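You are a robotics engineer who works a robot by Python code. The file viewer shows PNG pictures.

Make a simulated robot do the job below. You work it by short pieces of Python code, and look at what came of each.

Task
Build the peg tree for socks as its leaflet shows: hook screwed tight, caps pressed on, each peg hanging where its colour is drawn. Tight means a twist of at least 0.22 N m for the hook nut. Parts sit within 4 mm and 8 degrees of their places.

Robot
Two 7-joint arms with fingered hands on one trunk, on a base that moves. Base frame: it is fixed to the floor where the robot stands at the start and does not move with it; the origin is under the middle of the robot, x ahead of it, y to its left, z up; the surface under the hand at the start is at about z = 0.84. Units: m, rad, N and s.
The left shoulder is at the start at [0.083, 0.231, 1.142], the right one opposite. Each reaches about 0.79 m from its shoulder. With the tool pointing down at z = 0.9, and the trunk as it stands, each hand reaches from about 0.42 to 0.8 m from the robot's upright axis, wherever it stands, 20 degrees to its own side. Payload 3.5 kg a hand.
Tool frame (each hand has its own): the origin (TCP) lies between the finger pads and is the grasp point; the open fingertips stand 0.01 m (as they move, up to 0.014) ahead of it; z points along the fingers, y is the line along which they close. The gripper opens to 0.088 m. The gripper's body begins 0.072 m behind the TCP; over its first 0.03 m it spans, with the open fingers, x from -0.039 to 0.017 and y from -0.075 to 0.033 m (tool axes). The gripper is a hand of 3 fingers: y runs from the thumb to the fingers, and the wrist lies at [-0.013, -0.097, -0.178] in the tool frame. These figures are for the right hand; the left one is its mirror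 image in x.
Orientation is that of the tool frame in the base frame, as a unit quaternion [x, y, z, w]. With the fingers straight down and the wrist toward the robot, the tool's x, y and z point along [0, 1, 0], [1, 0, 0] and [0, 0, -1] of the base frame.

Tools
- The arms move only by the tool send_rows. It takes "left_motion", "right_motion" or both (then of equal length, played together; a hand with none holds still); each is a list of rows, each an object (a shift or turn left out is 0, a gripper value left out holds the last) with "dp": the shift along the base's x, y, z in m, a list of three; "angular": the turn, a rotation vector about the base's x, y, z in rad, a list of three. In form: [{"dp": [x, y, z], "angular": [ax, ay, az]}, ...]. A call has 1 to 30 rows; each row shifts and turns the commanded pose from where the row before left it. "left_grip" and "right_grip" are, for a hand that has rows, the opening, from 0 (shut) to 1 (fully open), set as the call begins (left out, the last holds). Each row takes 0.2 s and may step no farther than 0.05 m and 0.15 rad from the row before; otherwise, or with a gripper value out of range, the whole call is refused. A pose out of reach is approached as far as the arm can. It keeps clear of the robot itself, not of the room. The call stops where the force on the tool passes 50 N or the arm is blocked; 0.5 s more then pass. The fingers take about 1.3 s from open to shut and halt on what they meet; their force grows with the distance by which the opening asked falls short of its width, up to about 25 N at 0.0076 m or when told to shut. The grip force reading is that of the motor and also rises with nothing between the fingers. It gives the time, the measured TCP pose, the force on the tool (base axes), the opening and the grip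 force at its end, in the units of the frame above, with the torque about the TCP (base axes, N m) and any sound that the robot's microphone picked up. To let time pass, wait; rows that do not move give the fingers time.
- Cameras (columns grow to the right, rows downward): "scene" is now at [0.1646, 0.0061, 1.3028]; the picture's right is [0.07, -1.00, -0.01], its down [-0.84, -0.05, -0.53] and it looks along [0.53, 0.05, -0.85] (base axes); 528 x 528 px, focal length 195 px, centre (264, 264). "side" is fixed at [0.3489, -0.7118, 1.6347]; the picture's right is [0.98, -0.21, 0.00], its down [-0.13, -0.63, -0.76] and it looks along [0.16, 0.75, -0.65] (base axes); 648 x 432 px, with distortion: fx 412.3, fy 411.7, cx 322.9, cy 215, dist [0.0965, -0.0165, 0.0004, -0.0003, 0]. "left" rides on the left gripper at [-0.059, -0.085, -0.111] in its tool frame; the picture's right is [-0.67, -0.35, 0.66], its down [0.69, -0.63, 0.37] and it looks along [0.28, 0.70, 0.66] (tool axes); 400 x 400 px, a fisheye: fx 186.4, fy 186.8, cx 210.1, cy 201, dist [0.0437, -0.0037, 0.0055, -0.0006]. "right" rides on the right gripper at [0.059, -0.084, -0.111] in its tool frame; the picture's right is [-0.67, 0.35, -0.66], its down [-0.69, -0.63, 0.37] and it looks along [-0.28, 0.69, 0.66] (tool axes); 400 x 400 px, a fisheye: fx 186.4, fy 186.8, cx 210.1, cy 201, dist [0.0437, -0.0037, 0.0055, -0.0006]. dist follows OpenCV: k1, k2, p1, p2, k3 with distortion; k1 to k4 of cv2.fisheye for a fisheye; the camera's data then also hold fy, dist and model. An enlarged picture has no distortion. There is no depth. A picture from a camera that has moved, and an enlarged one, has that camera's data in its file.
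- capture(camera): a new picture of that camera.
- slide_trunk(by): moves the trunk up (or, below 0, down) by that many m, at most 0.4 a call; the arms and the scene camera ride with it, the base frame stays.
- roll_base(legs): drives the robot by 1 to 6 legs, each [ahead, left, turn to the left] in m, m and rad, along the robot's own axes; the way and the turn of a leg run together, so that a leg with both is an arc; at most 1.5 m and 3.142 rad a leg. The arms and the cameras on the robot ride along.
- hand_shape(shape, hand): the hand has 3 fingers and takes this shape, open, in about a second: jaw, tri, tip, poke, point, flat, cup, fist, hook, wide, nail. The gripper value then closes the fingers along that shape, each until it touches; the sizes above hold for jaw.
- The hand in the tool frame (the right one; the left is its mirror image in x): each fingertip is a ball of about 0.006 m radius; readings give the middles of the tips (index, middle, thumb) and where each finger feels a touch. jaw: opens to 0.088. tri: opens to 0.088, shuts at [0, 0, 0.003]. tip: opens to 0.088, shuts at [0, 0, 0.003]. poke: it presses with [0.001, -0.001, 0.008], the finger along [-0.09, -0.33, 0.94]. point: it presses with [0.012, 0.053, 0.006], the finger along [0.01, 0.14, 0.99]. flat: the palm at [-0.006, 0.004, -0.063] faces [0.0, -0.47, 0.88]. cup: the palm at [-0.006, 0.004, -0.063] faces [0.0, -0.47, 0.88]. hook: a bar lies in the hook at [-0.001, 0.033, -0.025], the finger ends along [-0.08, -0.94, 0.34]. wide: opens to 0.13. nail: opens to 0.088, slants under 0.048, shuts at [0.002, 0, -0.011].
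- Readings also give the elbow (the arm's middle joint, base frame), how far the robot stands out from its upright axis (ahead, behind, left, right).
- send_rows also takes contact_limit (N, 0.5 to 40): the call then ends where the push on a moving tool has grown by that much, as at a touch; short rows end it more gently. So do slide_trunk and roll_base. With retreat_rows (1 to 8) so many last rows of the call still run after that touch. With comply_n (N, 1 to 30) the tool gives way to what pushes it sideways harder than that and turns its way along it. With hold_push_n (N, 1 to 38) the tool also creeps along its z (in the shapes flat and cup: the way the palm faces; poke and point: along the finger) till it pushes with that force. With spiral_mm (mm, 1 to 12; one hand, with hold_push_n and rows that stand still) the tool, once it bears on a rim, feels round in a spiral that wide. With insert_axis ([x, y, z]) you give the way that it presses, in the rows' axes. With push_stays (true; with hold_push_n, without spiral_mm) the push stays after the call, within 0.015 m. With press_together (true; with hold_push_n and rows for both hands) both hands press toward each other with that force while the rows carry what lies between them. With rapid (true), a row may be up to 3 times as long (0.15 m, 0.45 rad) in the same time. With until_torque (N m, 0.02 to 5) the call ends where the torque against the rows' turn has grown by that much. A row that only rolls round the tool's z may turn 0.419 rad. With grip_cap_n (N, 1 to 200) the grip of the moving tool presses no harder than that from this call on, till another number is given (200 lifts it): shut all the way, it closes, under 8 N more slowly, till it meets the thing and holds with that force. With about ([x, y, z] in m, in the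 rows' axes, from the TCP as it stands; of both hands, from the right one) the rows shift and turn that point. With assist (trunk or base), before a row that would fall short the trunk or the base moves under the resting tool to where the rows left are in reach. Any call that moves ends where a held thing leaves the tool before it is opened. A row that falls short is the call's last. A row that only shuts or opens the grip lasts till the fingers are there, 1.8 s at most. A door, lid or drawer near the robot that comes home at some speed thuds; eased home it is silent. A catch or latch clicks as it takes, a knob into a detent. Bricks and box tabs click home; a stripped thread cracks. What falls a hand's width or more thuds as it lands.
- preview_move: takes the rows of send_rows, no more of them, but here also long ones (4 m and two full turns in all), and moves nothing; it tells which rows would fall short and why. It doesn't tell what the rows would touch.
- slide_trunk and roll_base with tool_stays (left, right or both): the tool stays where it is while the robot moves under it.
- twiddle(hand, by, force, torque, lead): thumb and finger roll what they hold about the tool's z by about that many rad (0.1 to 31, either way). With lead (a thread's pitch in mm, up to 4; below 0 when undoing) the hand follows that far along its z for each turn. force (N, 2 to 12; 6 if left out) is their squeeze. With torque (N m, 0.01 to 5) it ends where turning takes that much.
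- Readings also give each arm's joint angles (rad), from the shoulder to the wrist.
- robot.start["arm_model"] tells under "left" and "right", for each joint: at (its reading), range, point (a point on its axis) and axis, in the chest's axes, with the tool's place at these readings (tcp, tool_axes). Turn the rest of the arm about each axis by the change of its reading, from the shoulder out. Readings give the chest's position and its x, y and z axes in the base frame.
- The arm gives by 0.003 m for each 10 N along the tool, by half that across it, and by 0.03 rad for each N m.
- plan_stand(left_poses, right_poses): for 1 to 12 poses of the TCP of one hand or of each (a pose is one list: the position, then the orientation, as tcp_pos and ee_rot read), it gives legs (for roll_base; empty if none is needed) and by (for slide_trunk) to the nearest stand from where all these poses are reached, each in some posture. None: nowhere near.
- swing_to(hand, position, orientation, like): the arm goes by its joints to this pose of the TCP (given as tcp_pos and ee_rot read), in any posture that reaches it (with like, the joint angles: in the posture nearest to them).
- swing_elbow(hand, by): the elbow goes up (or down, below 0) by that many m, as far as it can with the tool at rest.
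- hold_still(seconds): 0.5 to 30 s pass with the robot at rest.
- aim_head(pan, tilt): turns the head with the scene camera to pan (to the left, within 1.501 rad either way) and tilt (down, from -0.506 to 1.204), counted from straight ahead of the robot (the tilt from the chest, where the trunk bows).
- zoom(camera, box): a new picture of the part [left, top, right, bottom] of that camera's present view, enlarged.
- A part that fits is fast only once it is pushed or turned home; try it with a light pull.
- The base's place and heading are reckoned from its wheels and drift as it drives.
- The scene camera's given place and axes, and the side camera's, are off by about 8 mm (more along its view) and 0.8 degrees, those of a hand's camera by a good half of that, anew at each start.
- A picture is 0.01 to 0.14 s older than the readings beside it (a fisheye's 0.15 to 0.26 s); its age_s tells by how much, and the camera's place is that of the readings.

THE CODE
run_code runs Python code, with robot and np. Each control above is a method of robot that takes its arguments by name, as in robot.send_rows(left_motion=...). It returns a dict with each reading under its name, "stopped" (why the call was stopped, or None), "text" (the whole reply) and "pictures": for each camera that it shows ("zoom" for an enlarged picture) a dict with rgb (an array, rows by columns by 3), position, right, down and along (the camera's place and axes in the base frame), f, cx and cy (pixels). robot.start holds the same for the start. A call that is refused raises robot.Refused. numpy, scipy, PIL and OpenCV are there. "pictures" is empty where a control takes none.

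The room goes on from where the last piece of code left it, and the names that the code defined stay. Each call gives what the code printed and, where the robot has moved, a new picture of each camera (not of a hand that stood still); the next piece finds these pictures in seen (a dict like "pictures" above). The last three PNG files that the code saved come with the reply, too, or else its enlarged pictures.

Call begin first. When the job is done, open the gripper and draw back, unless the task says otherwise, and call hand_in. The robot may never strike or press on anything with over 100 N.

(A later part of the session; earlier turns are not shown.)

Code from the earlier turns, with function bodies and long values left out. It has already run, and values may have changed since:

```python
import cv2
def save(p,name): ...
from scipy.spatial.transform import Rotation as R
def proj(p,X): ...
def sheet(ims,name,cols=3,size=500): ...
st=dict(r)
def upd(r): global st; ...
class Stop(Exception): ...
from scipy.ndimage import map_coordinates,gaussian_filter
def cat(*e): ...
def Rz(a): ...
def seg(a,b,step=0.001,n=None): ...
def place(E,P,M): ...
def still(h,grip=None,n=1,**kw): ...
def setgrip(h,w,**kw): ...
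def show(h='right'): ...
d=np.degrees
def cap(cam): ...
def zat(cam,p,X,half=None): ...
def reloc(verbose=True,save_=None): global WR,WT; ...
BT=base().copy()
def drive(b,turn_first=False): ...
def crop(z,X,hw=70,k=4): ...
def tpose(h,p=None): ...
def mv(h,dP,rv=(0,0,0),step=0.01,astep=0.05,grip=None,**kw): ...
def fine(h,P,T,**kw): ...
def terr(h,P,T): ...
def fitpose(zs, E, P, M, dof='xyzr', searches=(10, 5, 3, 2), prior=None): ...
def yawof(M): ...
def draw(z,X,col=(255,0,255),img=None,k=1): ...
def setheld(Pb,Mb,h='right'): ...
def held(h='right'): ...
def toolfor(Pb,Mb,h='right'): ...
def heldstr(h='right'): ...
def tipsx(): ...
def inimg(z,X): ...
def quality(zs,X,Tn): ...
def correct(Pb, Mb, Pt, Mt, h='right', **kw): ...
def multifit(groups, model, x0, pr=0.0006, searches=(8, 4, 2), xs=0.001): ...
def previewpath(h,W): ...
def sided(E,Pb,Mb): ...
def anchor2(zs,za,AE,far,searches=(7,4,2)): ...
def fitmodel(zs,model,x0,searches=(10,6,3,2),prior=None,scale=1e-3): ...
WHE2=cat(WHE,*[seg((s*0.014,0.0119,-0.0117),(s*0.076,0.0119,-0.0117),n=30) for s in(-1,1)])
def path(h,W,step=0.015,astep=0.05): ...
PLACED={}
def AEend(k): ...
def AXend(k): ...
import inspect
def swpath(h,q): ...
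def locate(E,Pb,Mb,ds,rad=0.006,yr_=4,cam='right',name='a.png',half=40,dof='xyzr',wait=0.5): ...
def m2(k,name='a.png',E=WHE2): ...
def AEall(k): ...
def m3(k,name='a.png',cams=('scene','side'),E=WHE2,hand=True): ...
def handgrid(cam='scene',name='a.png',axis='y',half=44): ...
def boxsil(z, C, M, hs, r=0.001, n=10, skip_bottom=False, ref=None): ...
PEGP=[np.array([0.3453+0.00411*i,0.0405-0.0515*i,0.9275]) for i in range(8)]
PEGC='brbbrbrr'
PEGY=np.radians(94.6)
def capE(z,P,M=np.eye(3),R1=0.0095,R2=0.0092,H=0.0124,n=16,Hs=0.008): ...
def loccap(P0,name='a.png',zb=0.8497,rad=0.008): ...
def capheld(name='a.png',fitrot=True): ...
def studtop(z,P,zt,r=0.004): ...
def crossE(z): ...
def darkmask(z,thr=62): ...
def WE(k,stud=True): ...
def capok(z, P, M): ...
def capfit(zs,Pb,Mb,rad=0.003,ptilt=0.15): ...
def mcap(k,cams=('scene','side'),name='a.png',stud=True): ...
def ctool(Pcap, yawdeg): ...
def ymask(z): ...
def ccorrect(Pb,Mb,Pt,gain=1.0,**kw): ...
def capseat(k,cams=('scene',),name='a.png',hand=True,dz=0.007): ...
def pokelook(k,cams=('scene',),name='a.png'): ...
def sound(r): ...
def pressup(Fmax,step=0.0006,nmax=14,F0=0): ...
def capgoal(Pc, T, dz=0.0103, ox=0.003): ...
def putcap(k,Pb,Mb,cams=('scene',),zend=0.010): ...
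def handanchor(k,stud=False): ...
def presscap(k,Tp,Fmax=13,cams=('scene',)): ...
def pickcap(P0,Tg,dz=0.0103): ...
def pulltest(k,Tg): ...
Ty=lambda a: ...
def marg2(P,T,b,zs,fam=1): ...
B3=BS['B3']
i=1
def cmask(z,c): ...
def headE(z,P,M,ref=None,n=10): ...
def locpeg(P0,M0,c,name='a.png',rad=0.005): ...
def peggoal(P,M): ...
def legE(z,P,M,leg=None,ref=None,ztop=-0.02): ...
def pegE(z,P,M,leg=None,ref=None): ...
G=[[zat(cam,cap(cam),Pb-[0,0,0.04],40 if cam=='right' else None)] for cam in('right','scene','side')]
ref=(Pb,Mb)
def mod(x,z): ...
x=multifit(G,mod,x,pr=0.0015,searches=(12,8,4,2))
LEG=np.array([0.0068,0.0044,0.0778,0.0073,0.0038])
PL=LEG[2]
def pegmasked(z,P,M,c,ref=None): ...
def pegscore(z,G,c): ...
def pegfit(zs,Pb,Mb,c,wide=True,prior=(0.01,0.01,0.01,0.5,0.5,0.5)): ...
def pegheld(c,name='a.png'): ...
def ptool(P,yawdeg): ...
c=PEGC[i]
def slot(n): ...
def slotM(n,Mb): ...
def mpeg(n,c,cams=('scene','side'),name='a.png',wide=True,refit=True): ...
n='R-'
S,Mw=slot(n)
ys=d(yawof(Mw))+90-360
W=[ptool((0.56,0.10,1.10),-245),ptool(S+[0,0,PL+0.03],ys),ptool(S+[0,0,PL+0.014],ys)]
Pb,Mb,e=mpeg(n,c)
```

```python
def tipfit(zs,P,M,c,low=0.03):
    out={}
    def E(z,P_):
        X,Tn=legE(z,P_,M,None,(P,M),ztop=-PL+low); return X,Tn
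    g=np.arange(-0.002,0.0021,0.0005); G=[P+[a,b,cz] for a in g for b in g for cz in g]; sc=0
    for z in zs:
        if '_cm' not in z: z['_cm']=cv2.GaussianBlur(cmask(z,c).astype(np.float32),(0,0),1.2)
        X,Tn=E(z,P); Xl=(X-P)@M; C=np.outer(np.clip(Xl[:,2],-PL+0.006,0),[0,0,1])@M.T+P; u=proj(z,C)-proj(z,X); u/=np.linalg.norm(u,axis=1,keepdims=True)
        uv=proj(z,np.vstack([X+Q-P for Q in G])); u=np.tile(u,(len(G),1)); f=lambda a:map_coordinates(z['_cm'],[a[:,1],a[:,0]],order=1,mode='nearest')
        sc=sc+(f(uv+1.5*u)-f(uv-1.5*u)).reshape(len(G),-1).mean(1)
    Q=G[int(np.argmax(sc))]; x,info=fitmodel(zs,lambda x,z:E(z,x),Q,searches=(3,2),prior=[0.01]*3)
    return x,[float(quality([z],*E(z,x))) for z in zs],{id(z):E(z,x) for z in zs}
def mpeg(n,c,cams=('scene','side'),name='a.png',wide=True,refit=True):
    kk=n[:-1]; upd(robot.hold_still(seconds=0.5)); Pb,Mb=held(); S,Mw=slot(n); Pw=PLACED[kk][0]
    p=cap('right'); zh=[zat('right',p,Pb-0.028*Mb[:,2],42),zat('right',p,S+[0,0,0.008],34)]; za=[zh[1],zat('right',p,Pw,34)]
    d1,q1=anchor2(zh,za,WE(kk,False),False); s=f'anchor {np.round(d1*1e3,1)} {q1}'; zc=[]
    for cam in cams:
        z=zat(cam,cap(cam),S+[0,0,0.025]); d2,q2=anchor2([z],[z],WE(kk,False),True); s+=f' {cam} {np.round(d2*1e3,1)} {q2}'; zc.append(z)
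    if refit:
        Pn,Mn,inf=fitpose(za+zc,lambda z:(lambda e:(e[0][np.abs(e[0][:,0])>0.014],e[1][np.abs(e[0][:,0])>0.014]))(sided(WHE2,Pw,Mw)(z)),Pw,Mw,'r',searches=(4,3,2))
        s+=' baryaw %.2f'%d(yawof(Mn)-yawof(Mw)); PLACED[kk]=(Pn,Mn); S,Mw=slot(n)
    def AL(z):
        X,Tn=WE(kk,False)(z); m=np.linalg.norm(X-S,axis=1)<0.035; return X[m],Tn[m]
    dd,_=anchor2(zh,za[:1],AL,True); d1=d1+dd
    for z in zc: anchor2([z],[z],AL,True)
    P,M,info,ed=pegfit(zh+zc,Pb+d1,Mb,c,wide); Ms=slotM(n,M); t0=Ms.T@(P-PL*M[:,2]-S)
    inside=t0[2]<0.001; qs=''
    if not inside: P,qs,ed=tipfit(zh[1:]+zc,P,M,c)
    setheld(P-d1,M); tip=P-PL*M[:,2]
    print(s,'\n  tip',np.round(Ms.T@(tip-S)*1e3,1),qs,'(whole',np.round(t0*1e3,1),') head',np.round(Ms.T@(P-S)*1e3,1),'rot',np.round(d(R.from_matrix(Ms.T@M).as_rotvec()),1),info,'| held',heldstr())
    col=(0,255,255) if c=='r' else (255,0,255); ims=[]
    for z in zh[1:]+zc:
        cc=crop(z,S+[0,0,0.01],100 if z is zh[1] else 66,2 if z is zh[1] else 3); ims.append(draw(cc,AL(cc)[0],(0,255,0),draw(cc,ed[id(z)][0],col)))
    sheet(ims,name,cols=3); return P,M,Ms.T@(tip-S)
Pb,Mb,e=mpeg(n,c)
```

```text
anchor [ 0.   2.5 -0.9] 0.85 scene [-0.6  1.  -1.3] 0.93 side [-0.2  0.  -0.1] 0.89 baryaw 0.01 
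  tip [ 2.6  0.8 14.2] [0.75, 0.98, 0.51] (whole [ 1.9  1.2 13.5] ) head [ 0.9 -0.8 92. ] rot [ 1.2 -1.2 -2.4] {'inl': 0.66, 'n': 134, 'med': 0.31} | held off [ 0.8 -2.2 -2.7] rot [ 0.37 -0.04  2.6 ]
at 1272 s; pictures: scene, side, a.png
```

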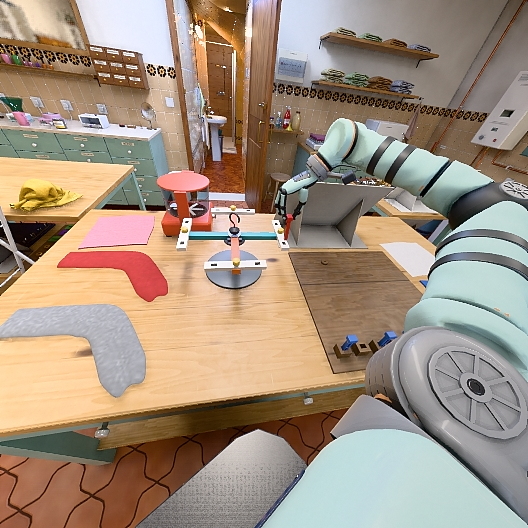

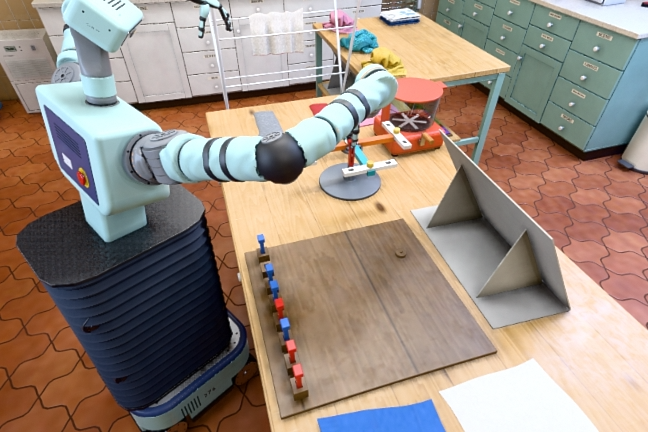

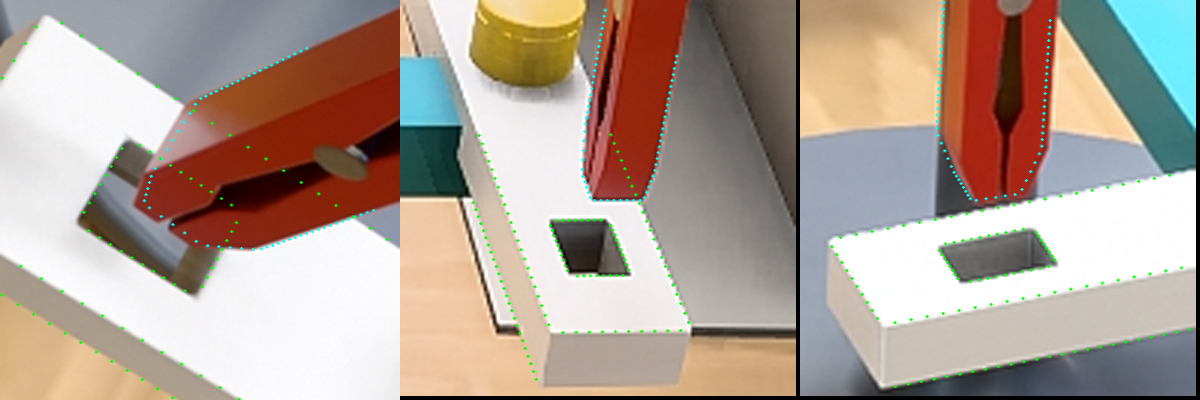

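```python
def pcorrect(n,Pb,Mb,h,rot=1.0,gain=1.0,**kw):
    S,_=slot(n); Ms=slotM(n,Mb); rv=R.from_matrix(Ms@Mb.T).as_rotvec()*rot; Mt=R.from_rotvec(rv).as_matrix()@Mb
    tip=Pb-PL*Mb[:,2]; tt=tip+gain*(S-tip); tt[2]=S[2]+h
    return correct(Pb,Mb,tt+PL*Mt[:,2],Mt,**{'step':0.002,'astep':0.012,'contact_limit':2,**kw})
pcorrect(n,Pb,Mb,0.005,0.8); print(st['stopped'])
Pb,Mb,e=mpeg(n,c)
```

```text
None
anchor [ 0.   1.6 -0.4] 0.85 scene [-0.6  0.9 -1.3] 0.91 side [-0.3  0.  -0.1] 0.86 baryaw 0.01 
  tip [-0.1 -0.1  5.6] [1.0, 1.0, 0.97] (whole [-0.  -0.   5.7] ) head [ 0.4 -0.2 83.4] rot [0.1 0.4 0.1] {'inl': 0.94, 'n': 182, 'med': 0.28} | held off [ 0.1 -2.2 -2.3] rot [0.26 0.79 3.54]
at 1274 s; pictures: scene, right, side, a.png
```

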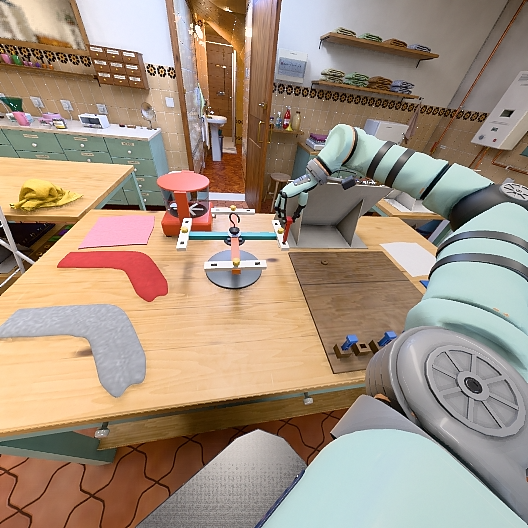

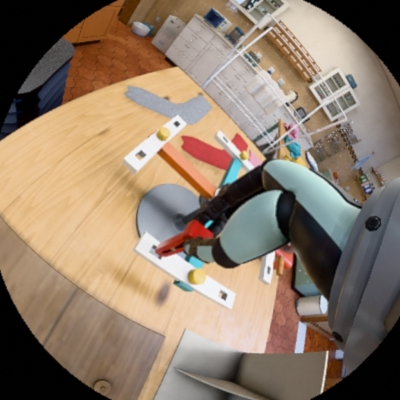

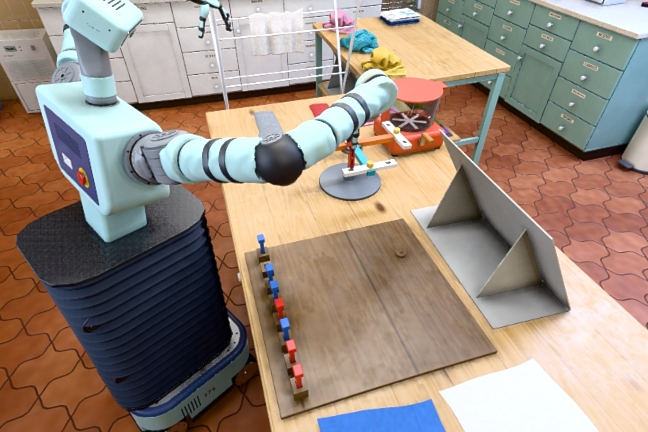

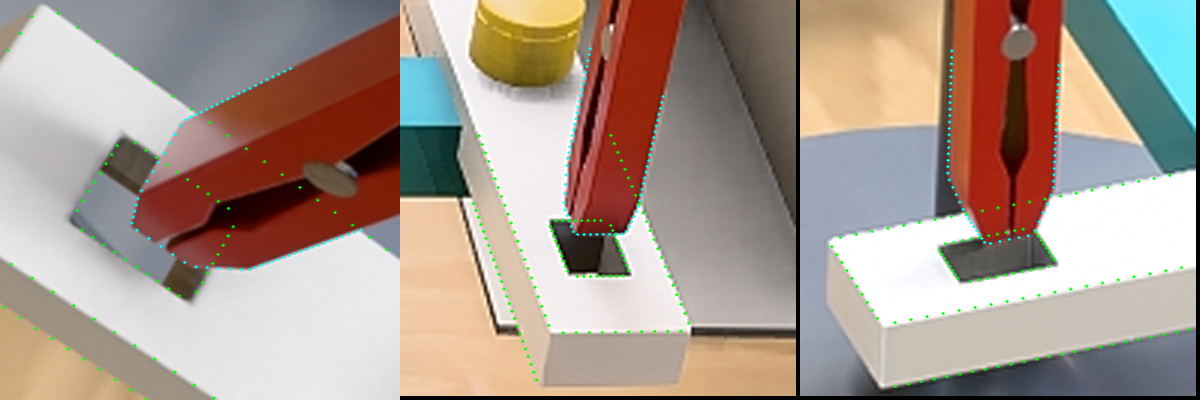

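```python
P0=tpose('right')[0]
mv('right',(0,0,-0.022),step=0.001,contact_limit=2); print(st['stopped'],np.round((tpose('right')[0]-P0)*1e3,1),st['right_force'])
Pb,Mb,e=mpeg(n,c)
```

```text
None [  0.1   0.4 -21.3] [-0.5, 0.1, -0.3]
anchor [-0.7  0.8 -1. ] 0.32 scene [-0.5  1.7 -1.5] 0.59 side [-1.4  0.2 -0.3] 0.55 baryaw 0.36 
  tip [ -1.   -0.1 -16.5]  (whole [ -1.   -0.1 -16.5] ) head [ 0.7 -1.6 61.2] rot [1.1 1.3 0.3] {'inl': 0.89, 'n': 115, 'med': 0.27} | held off [-0.5 -2.1 -1.5] rot [1.17 1.64 4.11]
at 1280 s; pictures: scene, right, side, a.png
```

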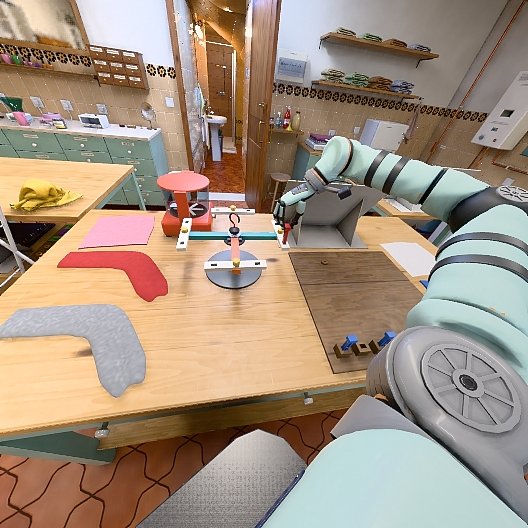

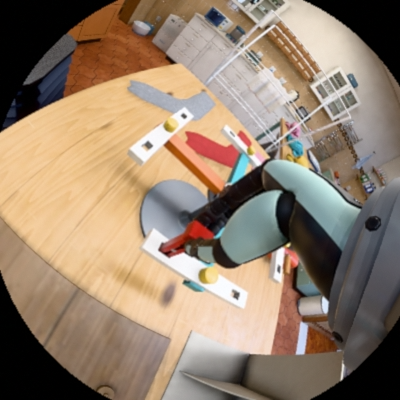

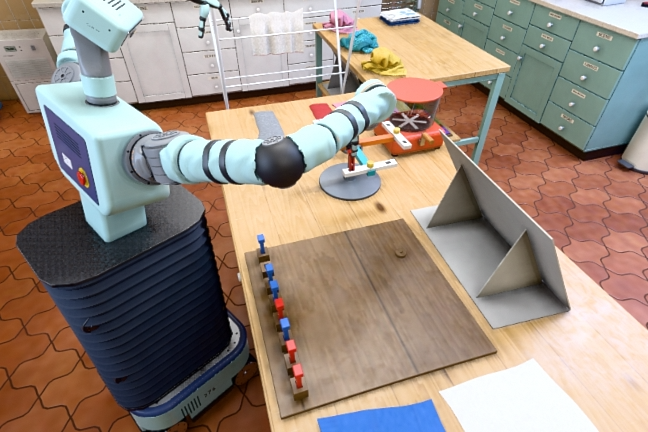

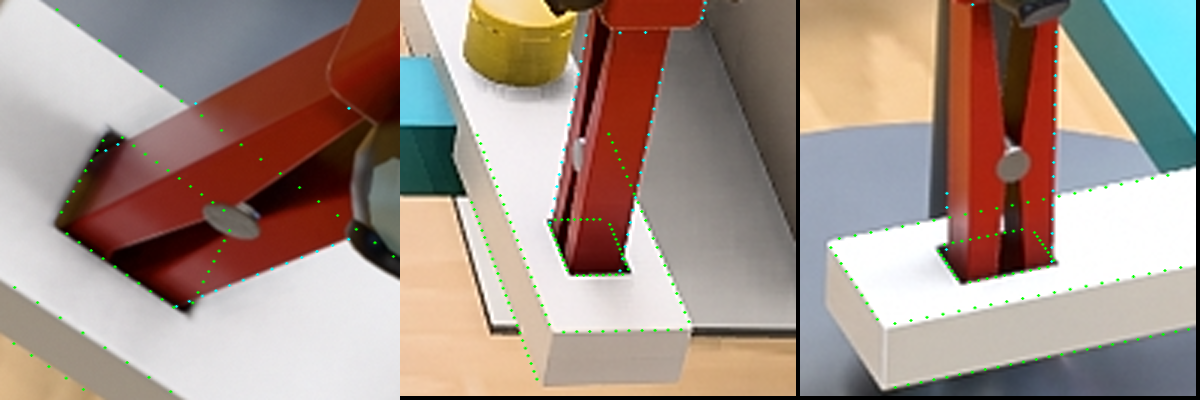

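```python
P0=tpose('right')[0]
mv('right',(0,0,-0.047),step=0.002,contact_limit=2); print(st['stopped'],np.round((tpose('right')[0]-P0)*1e3,1),st['right_force'])
def peglook(n,cams=('right','scene','side'),name='a.png',dz=0.0):
    upd(robot.hold_still(seconds=0.5)); S=slot(n)[0]+[0,0,dz]; ims=[]
    for cam in cams:
        z=zat(cam,cap(cam),S,40 if cam=='right' else None); ims.append(cv2.resize(z['rgb'],(500,500)) if cam=='right' else crop(z,S-[0,0,0.02],166,1.5)['rgb'])
    sheet(ims,name,cols=3)
print(np.round((held()[0]-slot(n)[0])*1e3,1)); peglook(n)
```

```text
None [  0.   -0.5 -47.7] [-0.7, 0.4, -0.1]
[ 0.1 -0.9 14. ]
at 1285 s; pictures: scene, right, side, a.png
```

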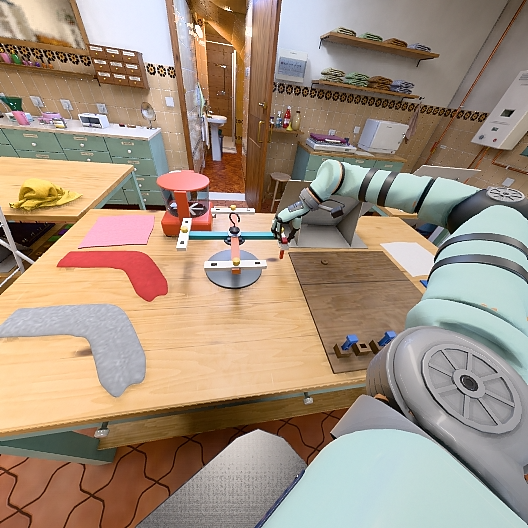

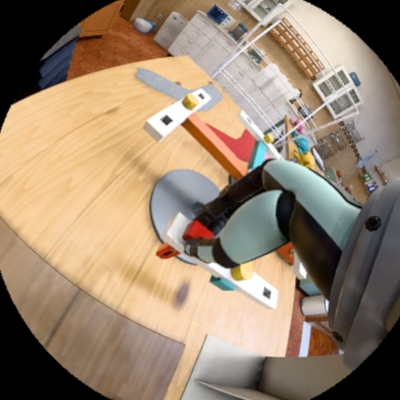

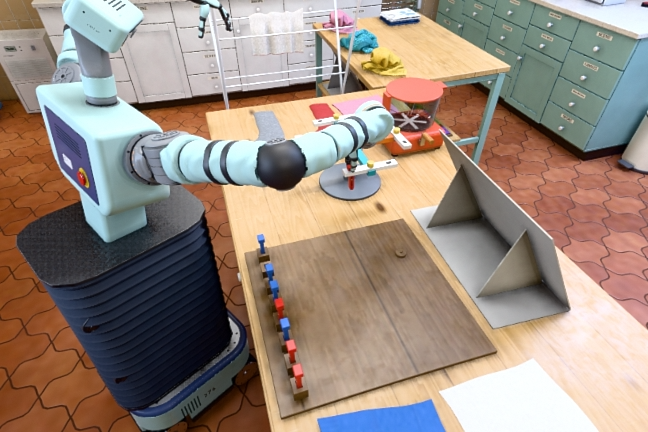

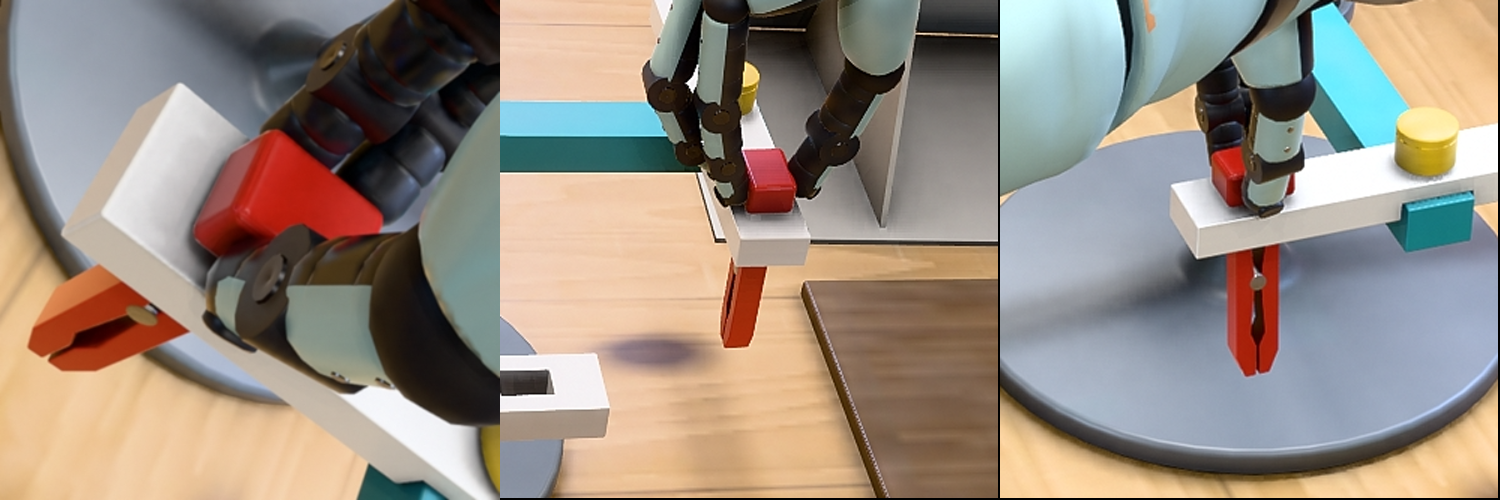

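```python
setgrip('right',0.028); mv('right',(0,0,0.05),step=0.006,contact_limit=3); print(st['stopped'])
peglook(n)
```

```text
None
at 1289 s; pictures: scene, right, side, a.png
```

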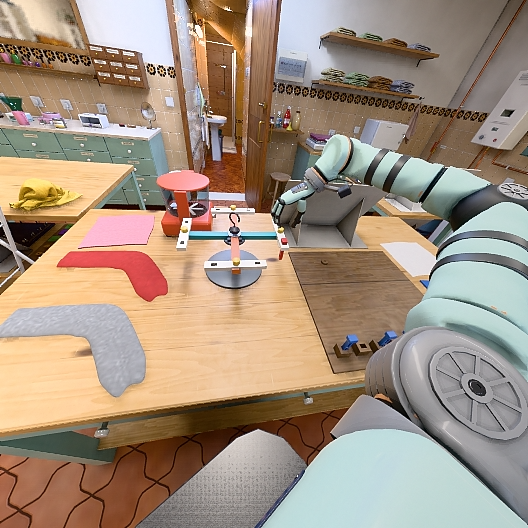

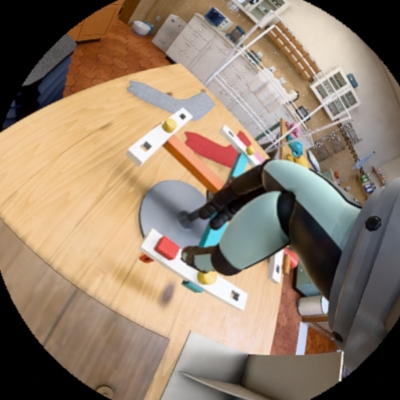

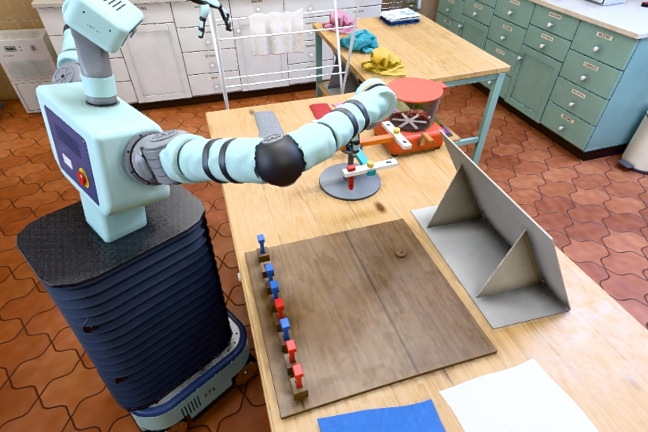

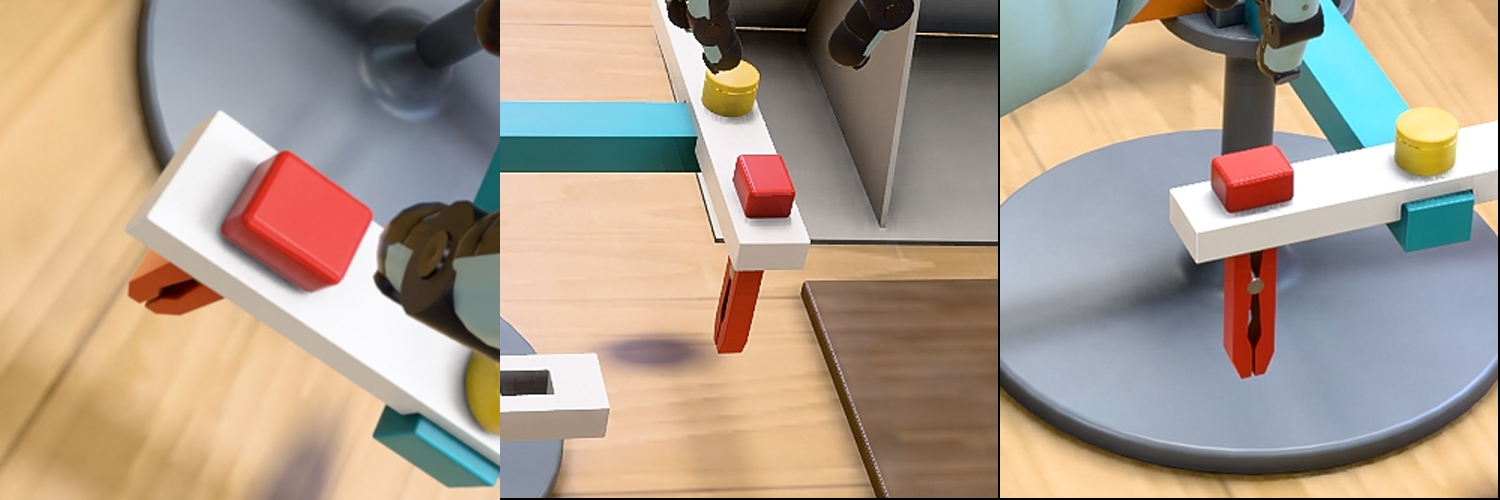

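```python
def pickpeg(i,yaw=PEGY+np.pi):
    global c
    c=PEGC[i]; M0=Rz(yaw); setgrip('right',0.032)
    Pp,Mp,q=locpeg(PEGP[i],M0,c,None); assert q>0.45 and np.linalg.norm(Pp-PEGP[i])<0.005
    Pg,Tg=peggoal(Pp,M0); fine('right',Pg+[0,0,0.02],Tg,step=0.006,contact_limit=2.5); assert not st['stopped']
    Pp,Mp,q=locpeg(Pp,M0,c,None,rad=0.003); assert q>0.45
    Pg,Tg=peggoal(Pp,M0); fine('right',Pg,Tg,step=0.003,contact_limit=2.5); assert not st['stopped']
    Pp,Mp,q=locpeg(Pp,M0,c,'a.png',rad=0.002); Pg,Tg=peggoal(Pp,M0); e=terr('right',Pg,Tg); print(e)
    if np.abs(e[0]).max()>1.2: fine('right',Pg,Tg,step=0.001,contact_limit=2.5); print(st['stopped'],terr('right',Pg,Tg))
    setheld(Pp,M0); setgrip('right',0,grip_cap_n=6); still('right',0,n=2,grip_cap_n=9); print(tipsx(),st['right_mean force'])
    mv('right',(0,0,0.012),step=0.002,contact_limit=4); assert not st['stopped'],st['stopped']
    mv('right',(0,0,0.03),step=0.004,contact_limit=4); assert not st['stopped'],st['stopped']
    return pegheld(c,'b.png')
def topeg(i):
    drive(B3); reloc()
    W=[(PEGP[i]+[0.04,0.02,0.085],Ty(-188)),(PEGP[i]+[0.0,0,0.045],Ty(-175.4))]
    print(previewpath('right',W)); path('right',W,step=0.02)
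path('right',[((0.57,0.10,1.07),Ty(-240)),((0.51,0.03,1.06),Ty(-208))],step=0.02)
topeg(4); pickpeg(4)
```

```text
q [1.763, 1.885, -1.529, 1.501, -1.269, 1.969, 0.99] elbow z 1.2242
   q [1.688, 2.005, -1.496, 1.634, -1.649, 2.466, 0.183] elbow z 1.2208
reloc mm,deg [-0.6 -1.7] -0.11 {'inl': 0.31, 'n': 2600, 'med': 0.33} base [-0.0985  0.2689  0.5053]
every row is in reach
   q [1.304, 2.087, -1.442, 1.428, -2.138, 2.716, -0.88] elbow z 1.232
   q [1.419, 2.194, -1.665, 1.646, -2.053, 2.419, -0.824] elbow z 1.2327
peg at [ 0.3618 -0.1671  0.9275] yaw -85.5 q 0.67
peg at [ 0.3615 -0.1664  0.9275] yaw -85.8 q 0.58
peg at [ 0.3614 -0.1664  0.9275] yaw -85.9 q 0.83
(array([ 0.7, -0.2,  1.4]), array([ 0.36,  0.03, -0.23]))
None (array([ 1.5, -0.4, -1.4]), array([-0.07, -0.31,  0.28]))
(4.7 9.1 4.6) (-9.0 8.9 3.4) (0.2 -14.4 3.0) gf 8.6 [-0.31, -0.48, -0.12]
peg held off [-1.6 -2.4 -2.3] rot [-0.28  1.05 -0.35] {'inl': 0.96, 'n': 46, 'med': 0.17}
at 1314 s; pictures: scene, right, left, side, a.png, b.png
```

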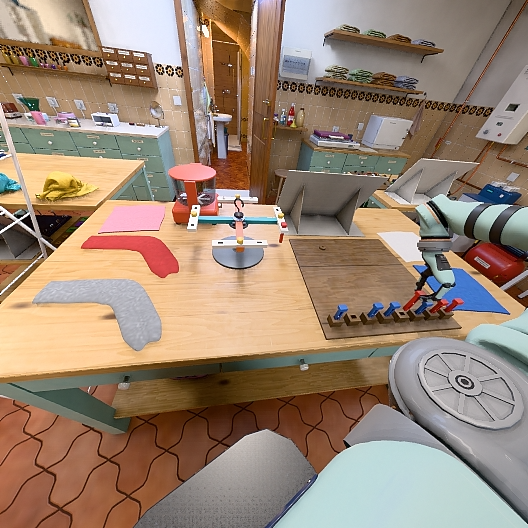

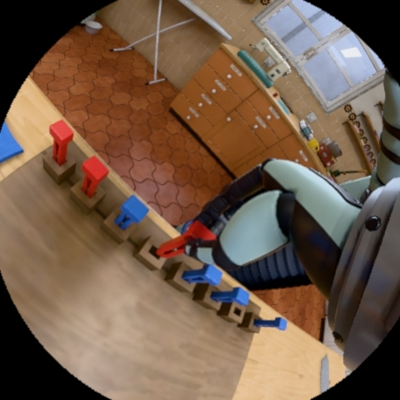

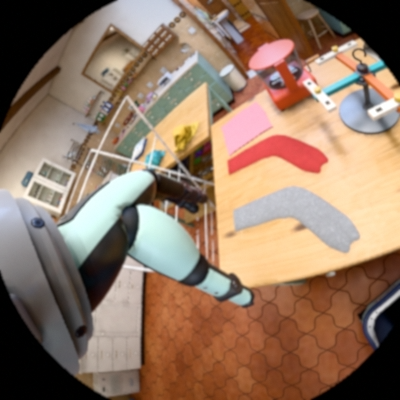

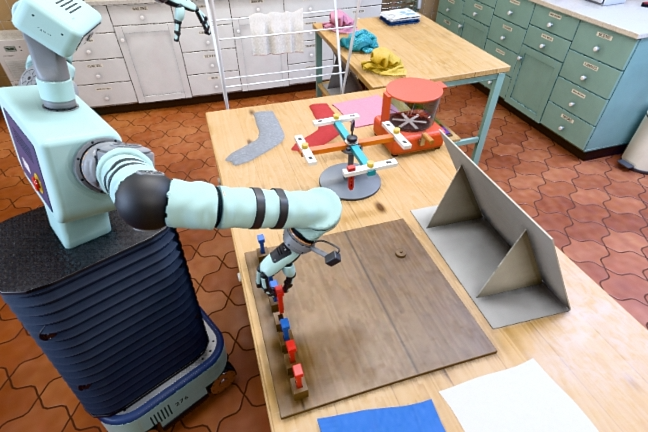

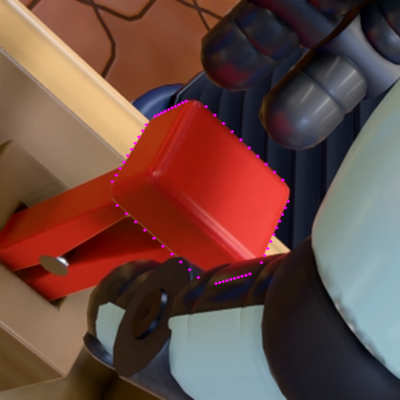

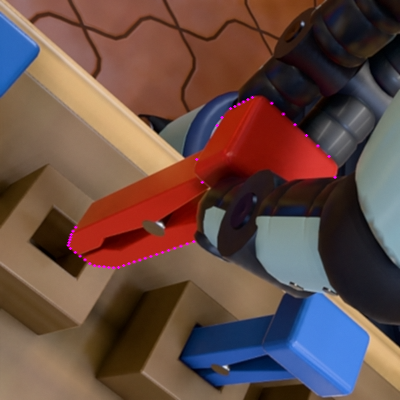

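```python
def carry(i,b):
    W=[ptool(PEGP[i]+[0.05,0.005,0.05],-182),ptool((0.42,0.5*PEGP[i][1],1.02),-205),ptool((0.42,0.02,1.05),-215)]
    print(previewpath('right',W)); path('right',W,step=0.02); drive(b); reloc(); print(held()[0])
_mpeg_src=inspect.getsource(mpeg).replace("Pw,Mw,'r',searches=(4,3,2))","Pw,Mw,'abr',searches=(5,3,2),prior=[0.05,0.05,0.1])").replace("s+=' baryaw %.2f'%d(yawof(Mn)-yawof(Mw))","s+=' baryaw %.2f pitch %.2f'%(d(yawof(Mn)-yawof(Mw)),d(Mn[2,0])); Mn=Rz(yawof(Mn))@R.from_euler('y',-np.arcsin(Mn[2,0])).as_matrix()")
exec(_mpeg_src)
def slotM(n,Mb):
    M=Rz(yawof(slot(n)[1])); return M if M[:,0]@Mb[:,0]>0 else Rz(np.pi)@M
carry(4,BT)
n='R+'; S,Mw=slot(n); ys=d(yawof(Mw))+90-360
W=[ptool((0.58,0.08,1.10),-248),ptool(S+[-0.02,-0.02,PL+0.035],ys),ptool(S+[0,0,PL+0.014],ys)]
print(previewpath('right',W)); path('right',W); show()
Pb,Mb,e=mpeg(n,c)
```

```text
every row is in reach
   q [1.33, 2.046, -1.569, 1.422, -2.047, 2.494, -0.831] elbow z 1.2279
   q [1.438, 2.032, -1.471, 1.466, -1.859, 2.573, -0.309] elbow z 1.2243
   q [1.548, 1.969, -1.384, 1.641, -1.522, 2.314, 0.365] elbow z 1.2259
reloc mm,deg [ 0.3 -0.9] -0.09 {'inl': 0.23, 'n': 1954, 'med': 0.31} base [-0.008   0.2673  0.5559]
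[0.5216 0.0474 1.0504]
every row is in reach
   q [1.595, 1.906, -1.286, 1.457, -1.318, 2.023, 1.093] elbow z 1.2215
   q [1.71, 1.421, -1.267, 0.848, -1.51, 2.0, 1.293] elbow z 1.21
   q [1.707, 1.3, -1.288, 0.689, -1.527, 1.995, 1.241] elbow z 1.1978
tcp [0.7172, 0.1796, 1.0853] F [-0.5, 0.3, -0.7] Tq [-0.03, 0.03, 0.02] w 0.0095 gf 8.8 tips [[0.0059, 0.0092, 0.0039], [-0.0097, 0.0094, 0.0031], [0.001, -0.0156, 0.0032]] q [1.707, 1.3, -1.288, 0.689, -1.527, 1.995, 1.241] elbow [0.465, 0.0263, 1.1978] stop None
   right_touch: [[0.0063, 0.0056, 0.0043], [-0.0086, 0.0053, 0.0033], [0.0005, -0.0109, 0.0031]]
   right joints allow a turn about the tool's z of: [1.047, 0.0]
anchor [-2.   0.5  0. ] 0.86 scene [0.5 1.9 0.2] 0.37 side [-2.5  0.2 -1.3] 0.54 baryaw -0.55 pitch 1.26 
  tip [ 0.7 -0.5 13.2] [0.94, 1.0, 1.0] (whole [ 0.7 -0.6 13.1] ) head [ 0.8 -0.9 91. ] rot [0.2 0.1 0. ] {'inl': 0.95, 'n': 273, 'med': 0.2} | held off [-1.3 -2.7 -2. ] rot [-0.3   1.33 -0.67]
at 1330 s; pictures: scene, right, left, side, a.png
```

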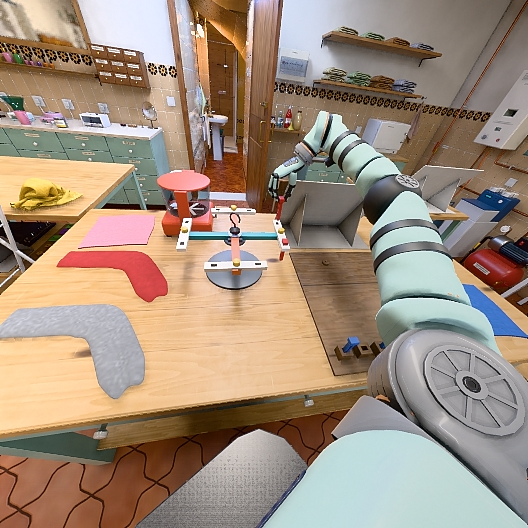

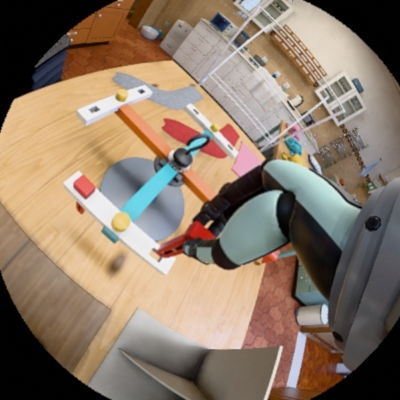

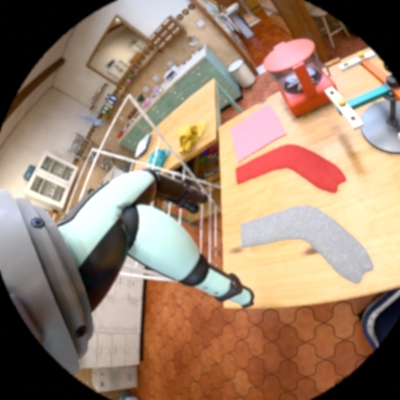

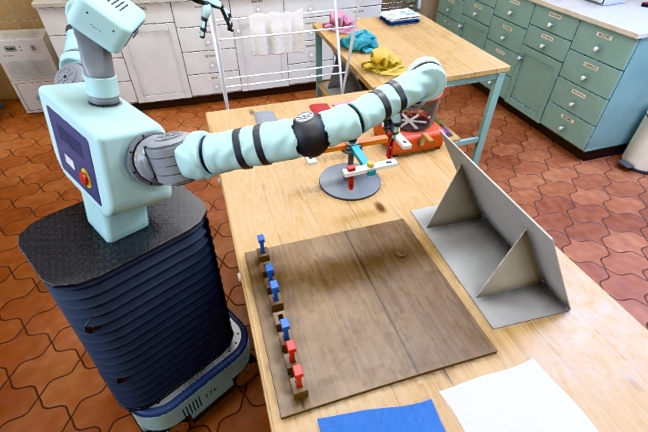

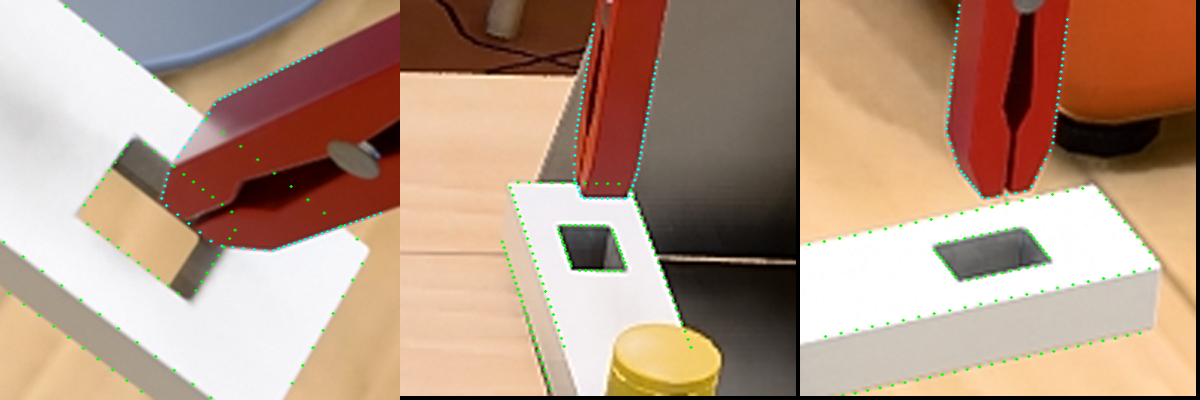

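```python
def insert(n,Pb,Mb,cams=('scene','side')):
    pcorrect(n,Pb,Mb,0.0045,0.8); assert not st['stopped'],st['stopped']
    for it in range(5):
        Pb,Mb,e=mpeg(n,c,cams)
        if abs(e[1])<0.00045 and abs(e[0])<0.0018: break
        pcorrect(n,Pb,Mb,max(0.003,e[2]-0.0007),0.0,0.75,step=0.001); assert not st['stopped'],st['stopped']
    else: raise Stop('not aligned')
    P0=tpose('right')[0]; h0=(Pb-slot(n)[0])[2]
    mv('right',(0,0,-0.012-e[2]),step=0.001,contact_limit=1.8); dd=tpose('right')[0]-P0; print(st['stopped'],np.round(dd*1e3,1),st['right_force'])
    if st['stopped']: peglook(n,name='b.png',dz=0.02); raise Stop('caught at tip z %.1f'%((e[2]+dd[2])*1e3))
    mv('right',(0,0,0.0145-(h0+dd[2])),step=0.002,contact_limit=2); dd=tpose('right')[0]-P0; print(st['stopped'],np.round(dd*1e3,1),st['right_force'],'head',round((h0+dd[2])*1e3,1))
    peglook(n,name='b.png'); return h0+dd[2]
h=insert(n,Pb,Mb)
```

```text
anchor [-0.3  0.2  0.5] 0.85 scene [-0.9  0.7 -2. ] 0.78 side [-1.8  0.3 -0.7] 0.76 baryaw -0.04 pitch 1.43 
  tip [3.5 0.6 4.9] [0.98, 1.0, 0.98] (whole [3.5 0.6 4.9] ) head [ 0.7 -0.5 82.6] rot [ 0.8 -2.1  0.9] {'inl': 0.97, 'n': 275, 'med': 0.22} | held off [-1.6 -2.7 -2.1] rot [ 0.58 -0.8   0.14]
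anchor [-1.  -0.3  0.9] 0.85 scene [-0.9  0.7 -1.9] 0.8 side [-1.7  0.3 -0.7] 0.77 baryaw -0.06 pitch 1.51 
  tip [1.5 1.2 4.3] [0.98, 0.98, 1.0] (whole [1.5 1.2 4.3] ) head [-1.4 -0.1 82. ] rot [ 0.9 -2.2  1.2] {'inl': 0.97, 'n': 269, 'med': 0.25} | held off [-1.7 -2.3 -1.6] rot [ 0.75 -0.84  0.32]
anchor [-1.9  0.6  0.8] 0.86 scene [-0.8  0.8 -1.9] 0.8 side [-1.6  0.3 -0.6] 0.78 baryaw -0.05 pitch 1.54 
  tip [-2.  -1.1  3.9] [0.98, 0.97, 1.0] (whole [-2.  -1.1  3.9] ) head [-2.4 -1.3 81.7] rot [ 0.2 -0.2  0.8] {'inl': 0.95, 'n': 269, 'med': 0.23} | held off [-1.4 -2.5 -1.9] rot [-0.03  1.02  0.02]
anchor [-2.5  1.7 -0.7] 0.82 scene [-0.8  0.8 -1.9] 0.8 side [-1.6  0.3 -0.6] 0.78 baryaw 0.06 pitch 1.56 
  tip [-0.8  0.3  3.4] [0.97, 1.0, 0.98] (whole [-0.8  0.3  3.4] ) head [-0.9  0.2 81.2] rot [ 0.1 -0.1  0.8] {'inl': 0.96, 'n': 267, 'med': 0.28} | held off [-1.2 -2.9 -2.4] rot [-0.15  1.08 -0.02]
None [ -1.2   0.1 -16.2] [0.9, -0.4, 0.3]
None [ -0.7   2.2 -65.6] [0.1, -0.1, -0.7] head 15.6
at 1347 s; pictures: scene, right, side, a.png, b.png
```

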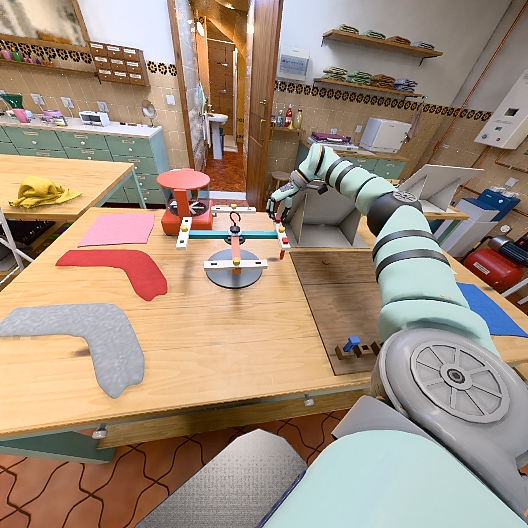

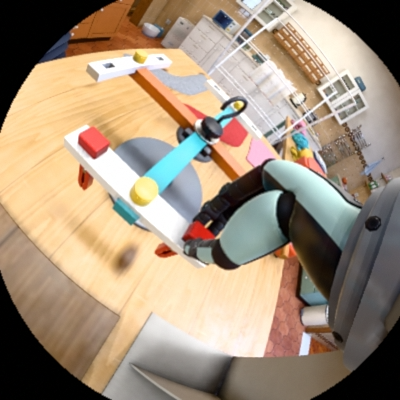

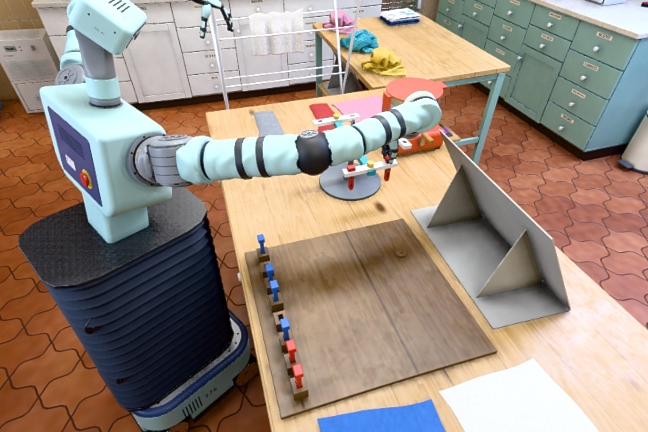

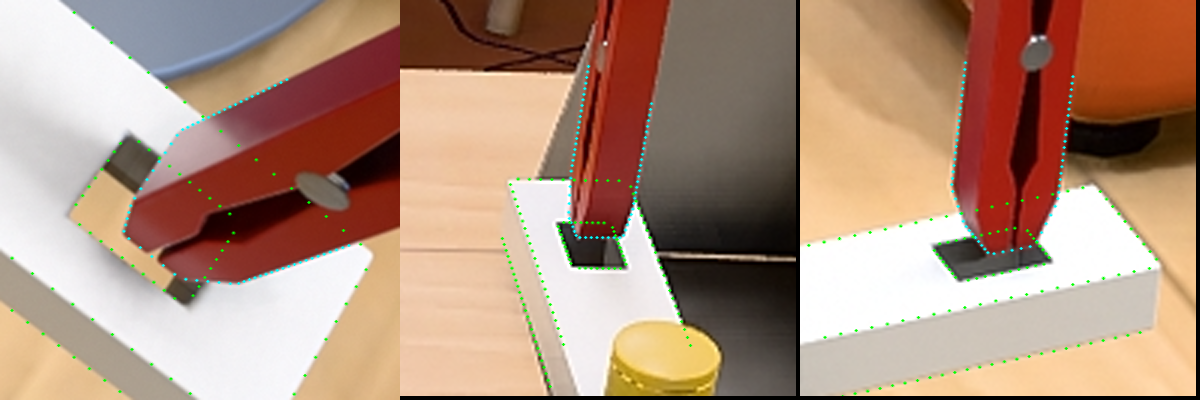

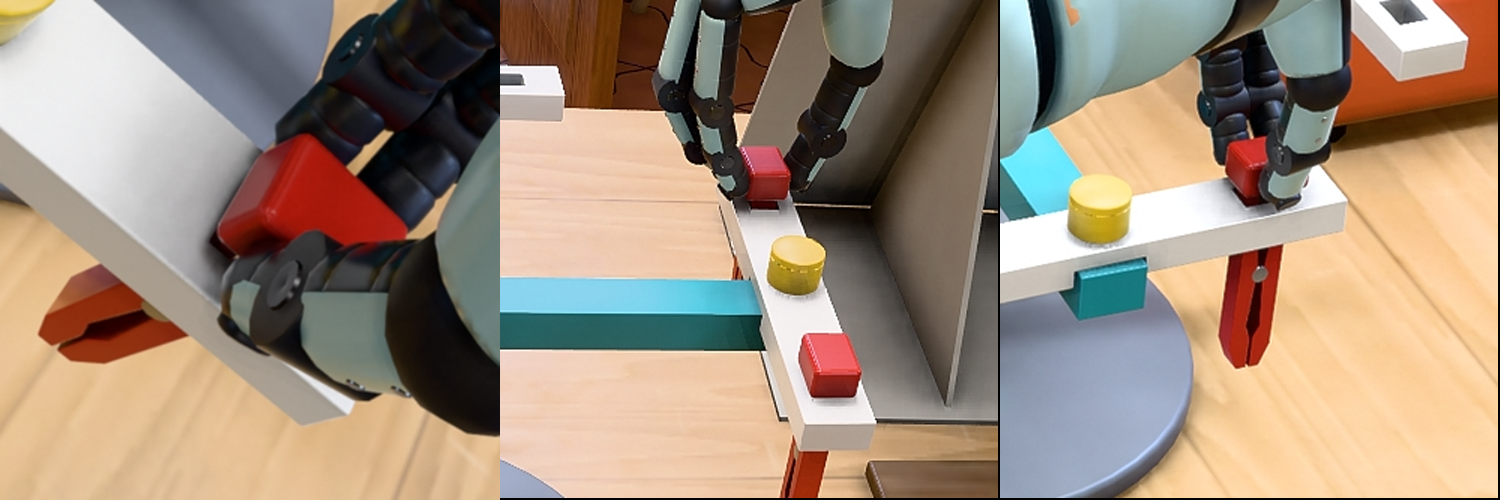

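```python
def letgo(n,h,up=0.05):
    if h>0.0145: mv('right',(0,0,0.0138-h),step=0.001,contact_limit=2); print(st['stopped'])
    setgrip('right',0.028); mv('right',(0,0,up),step=0.006,contact_limit=3); print(st['stopped']); peglook(n)
letgo(n,h)
```

```text
None
None
at 1352 s; pictures: scene, right, side, a.png
```

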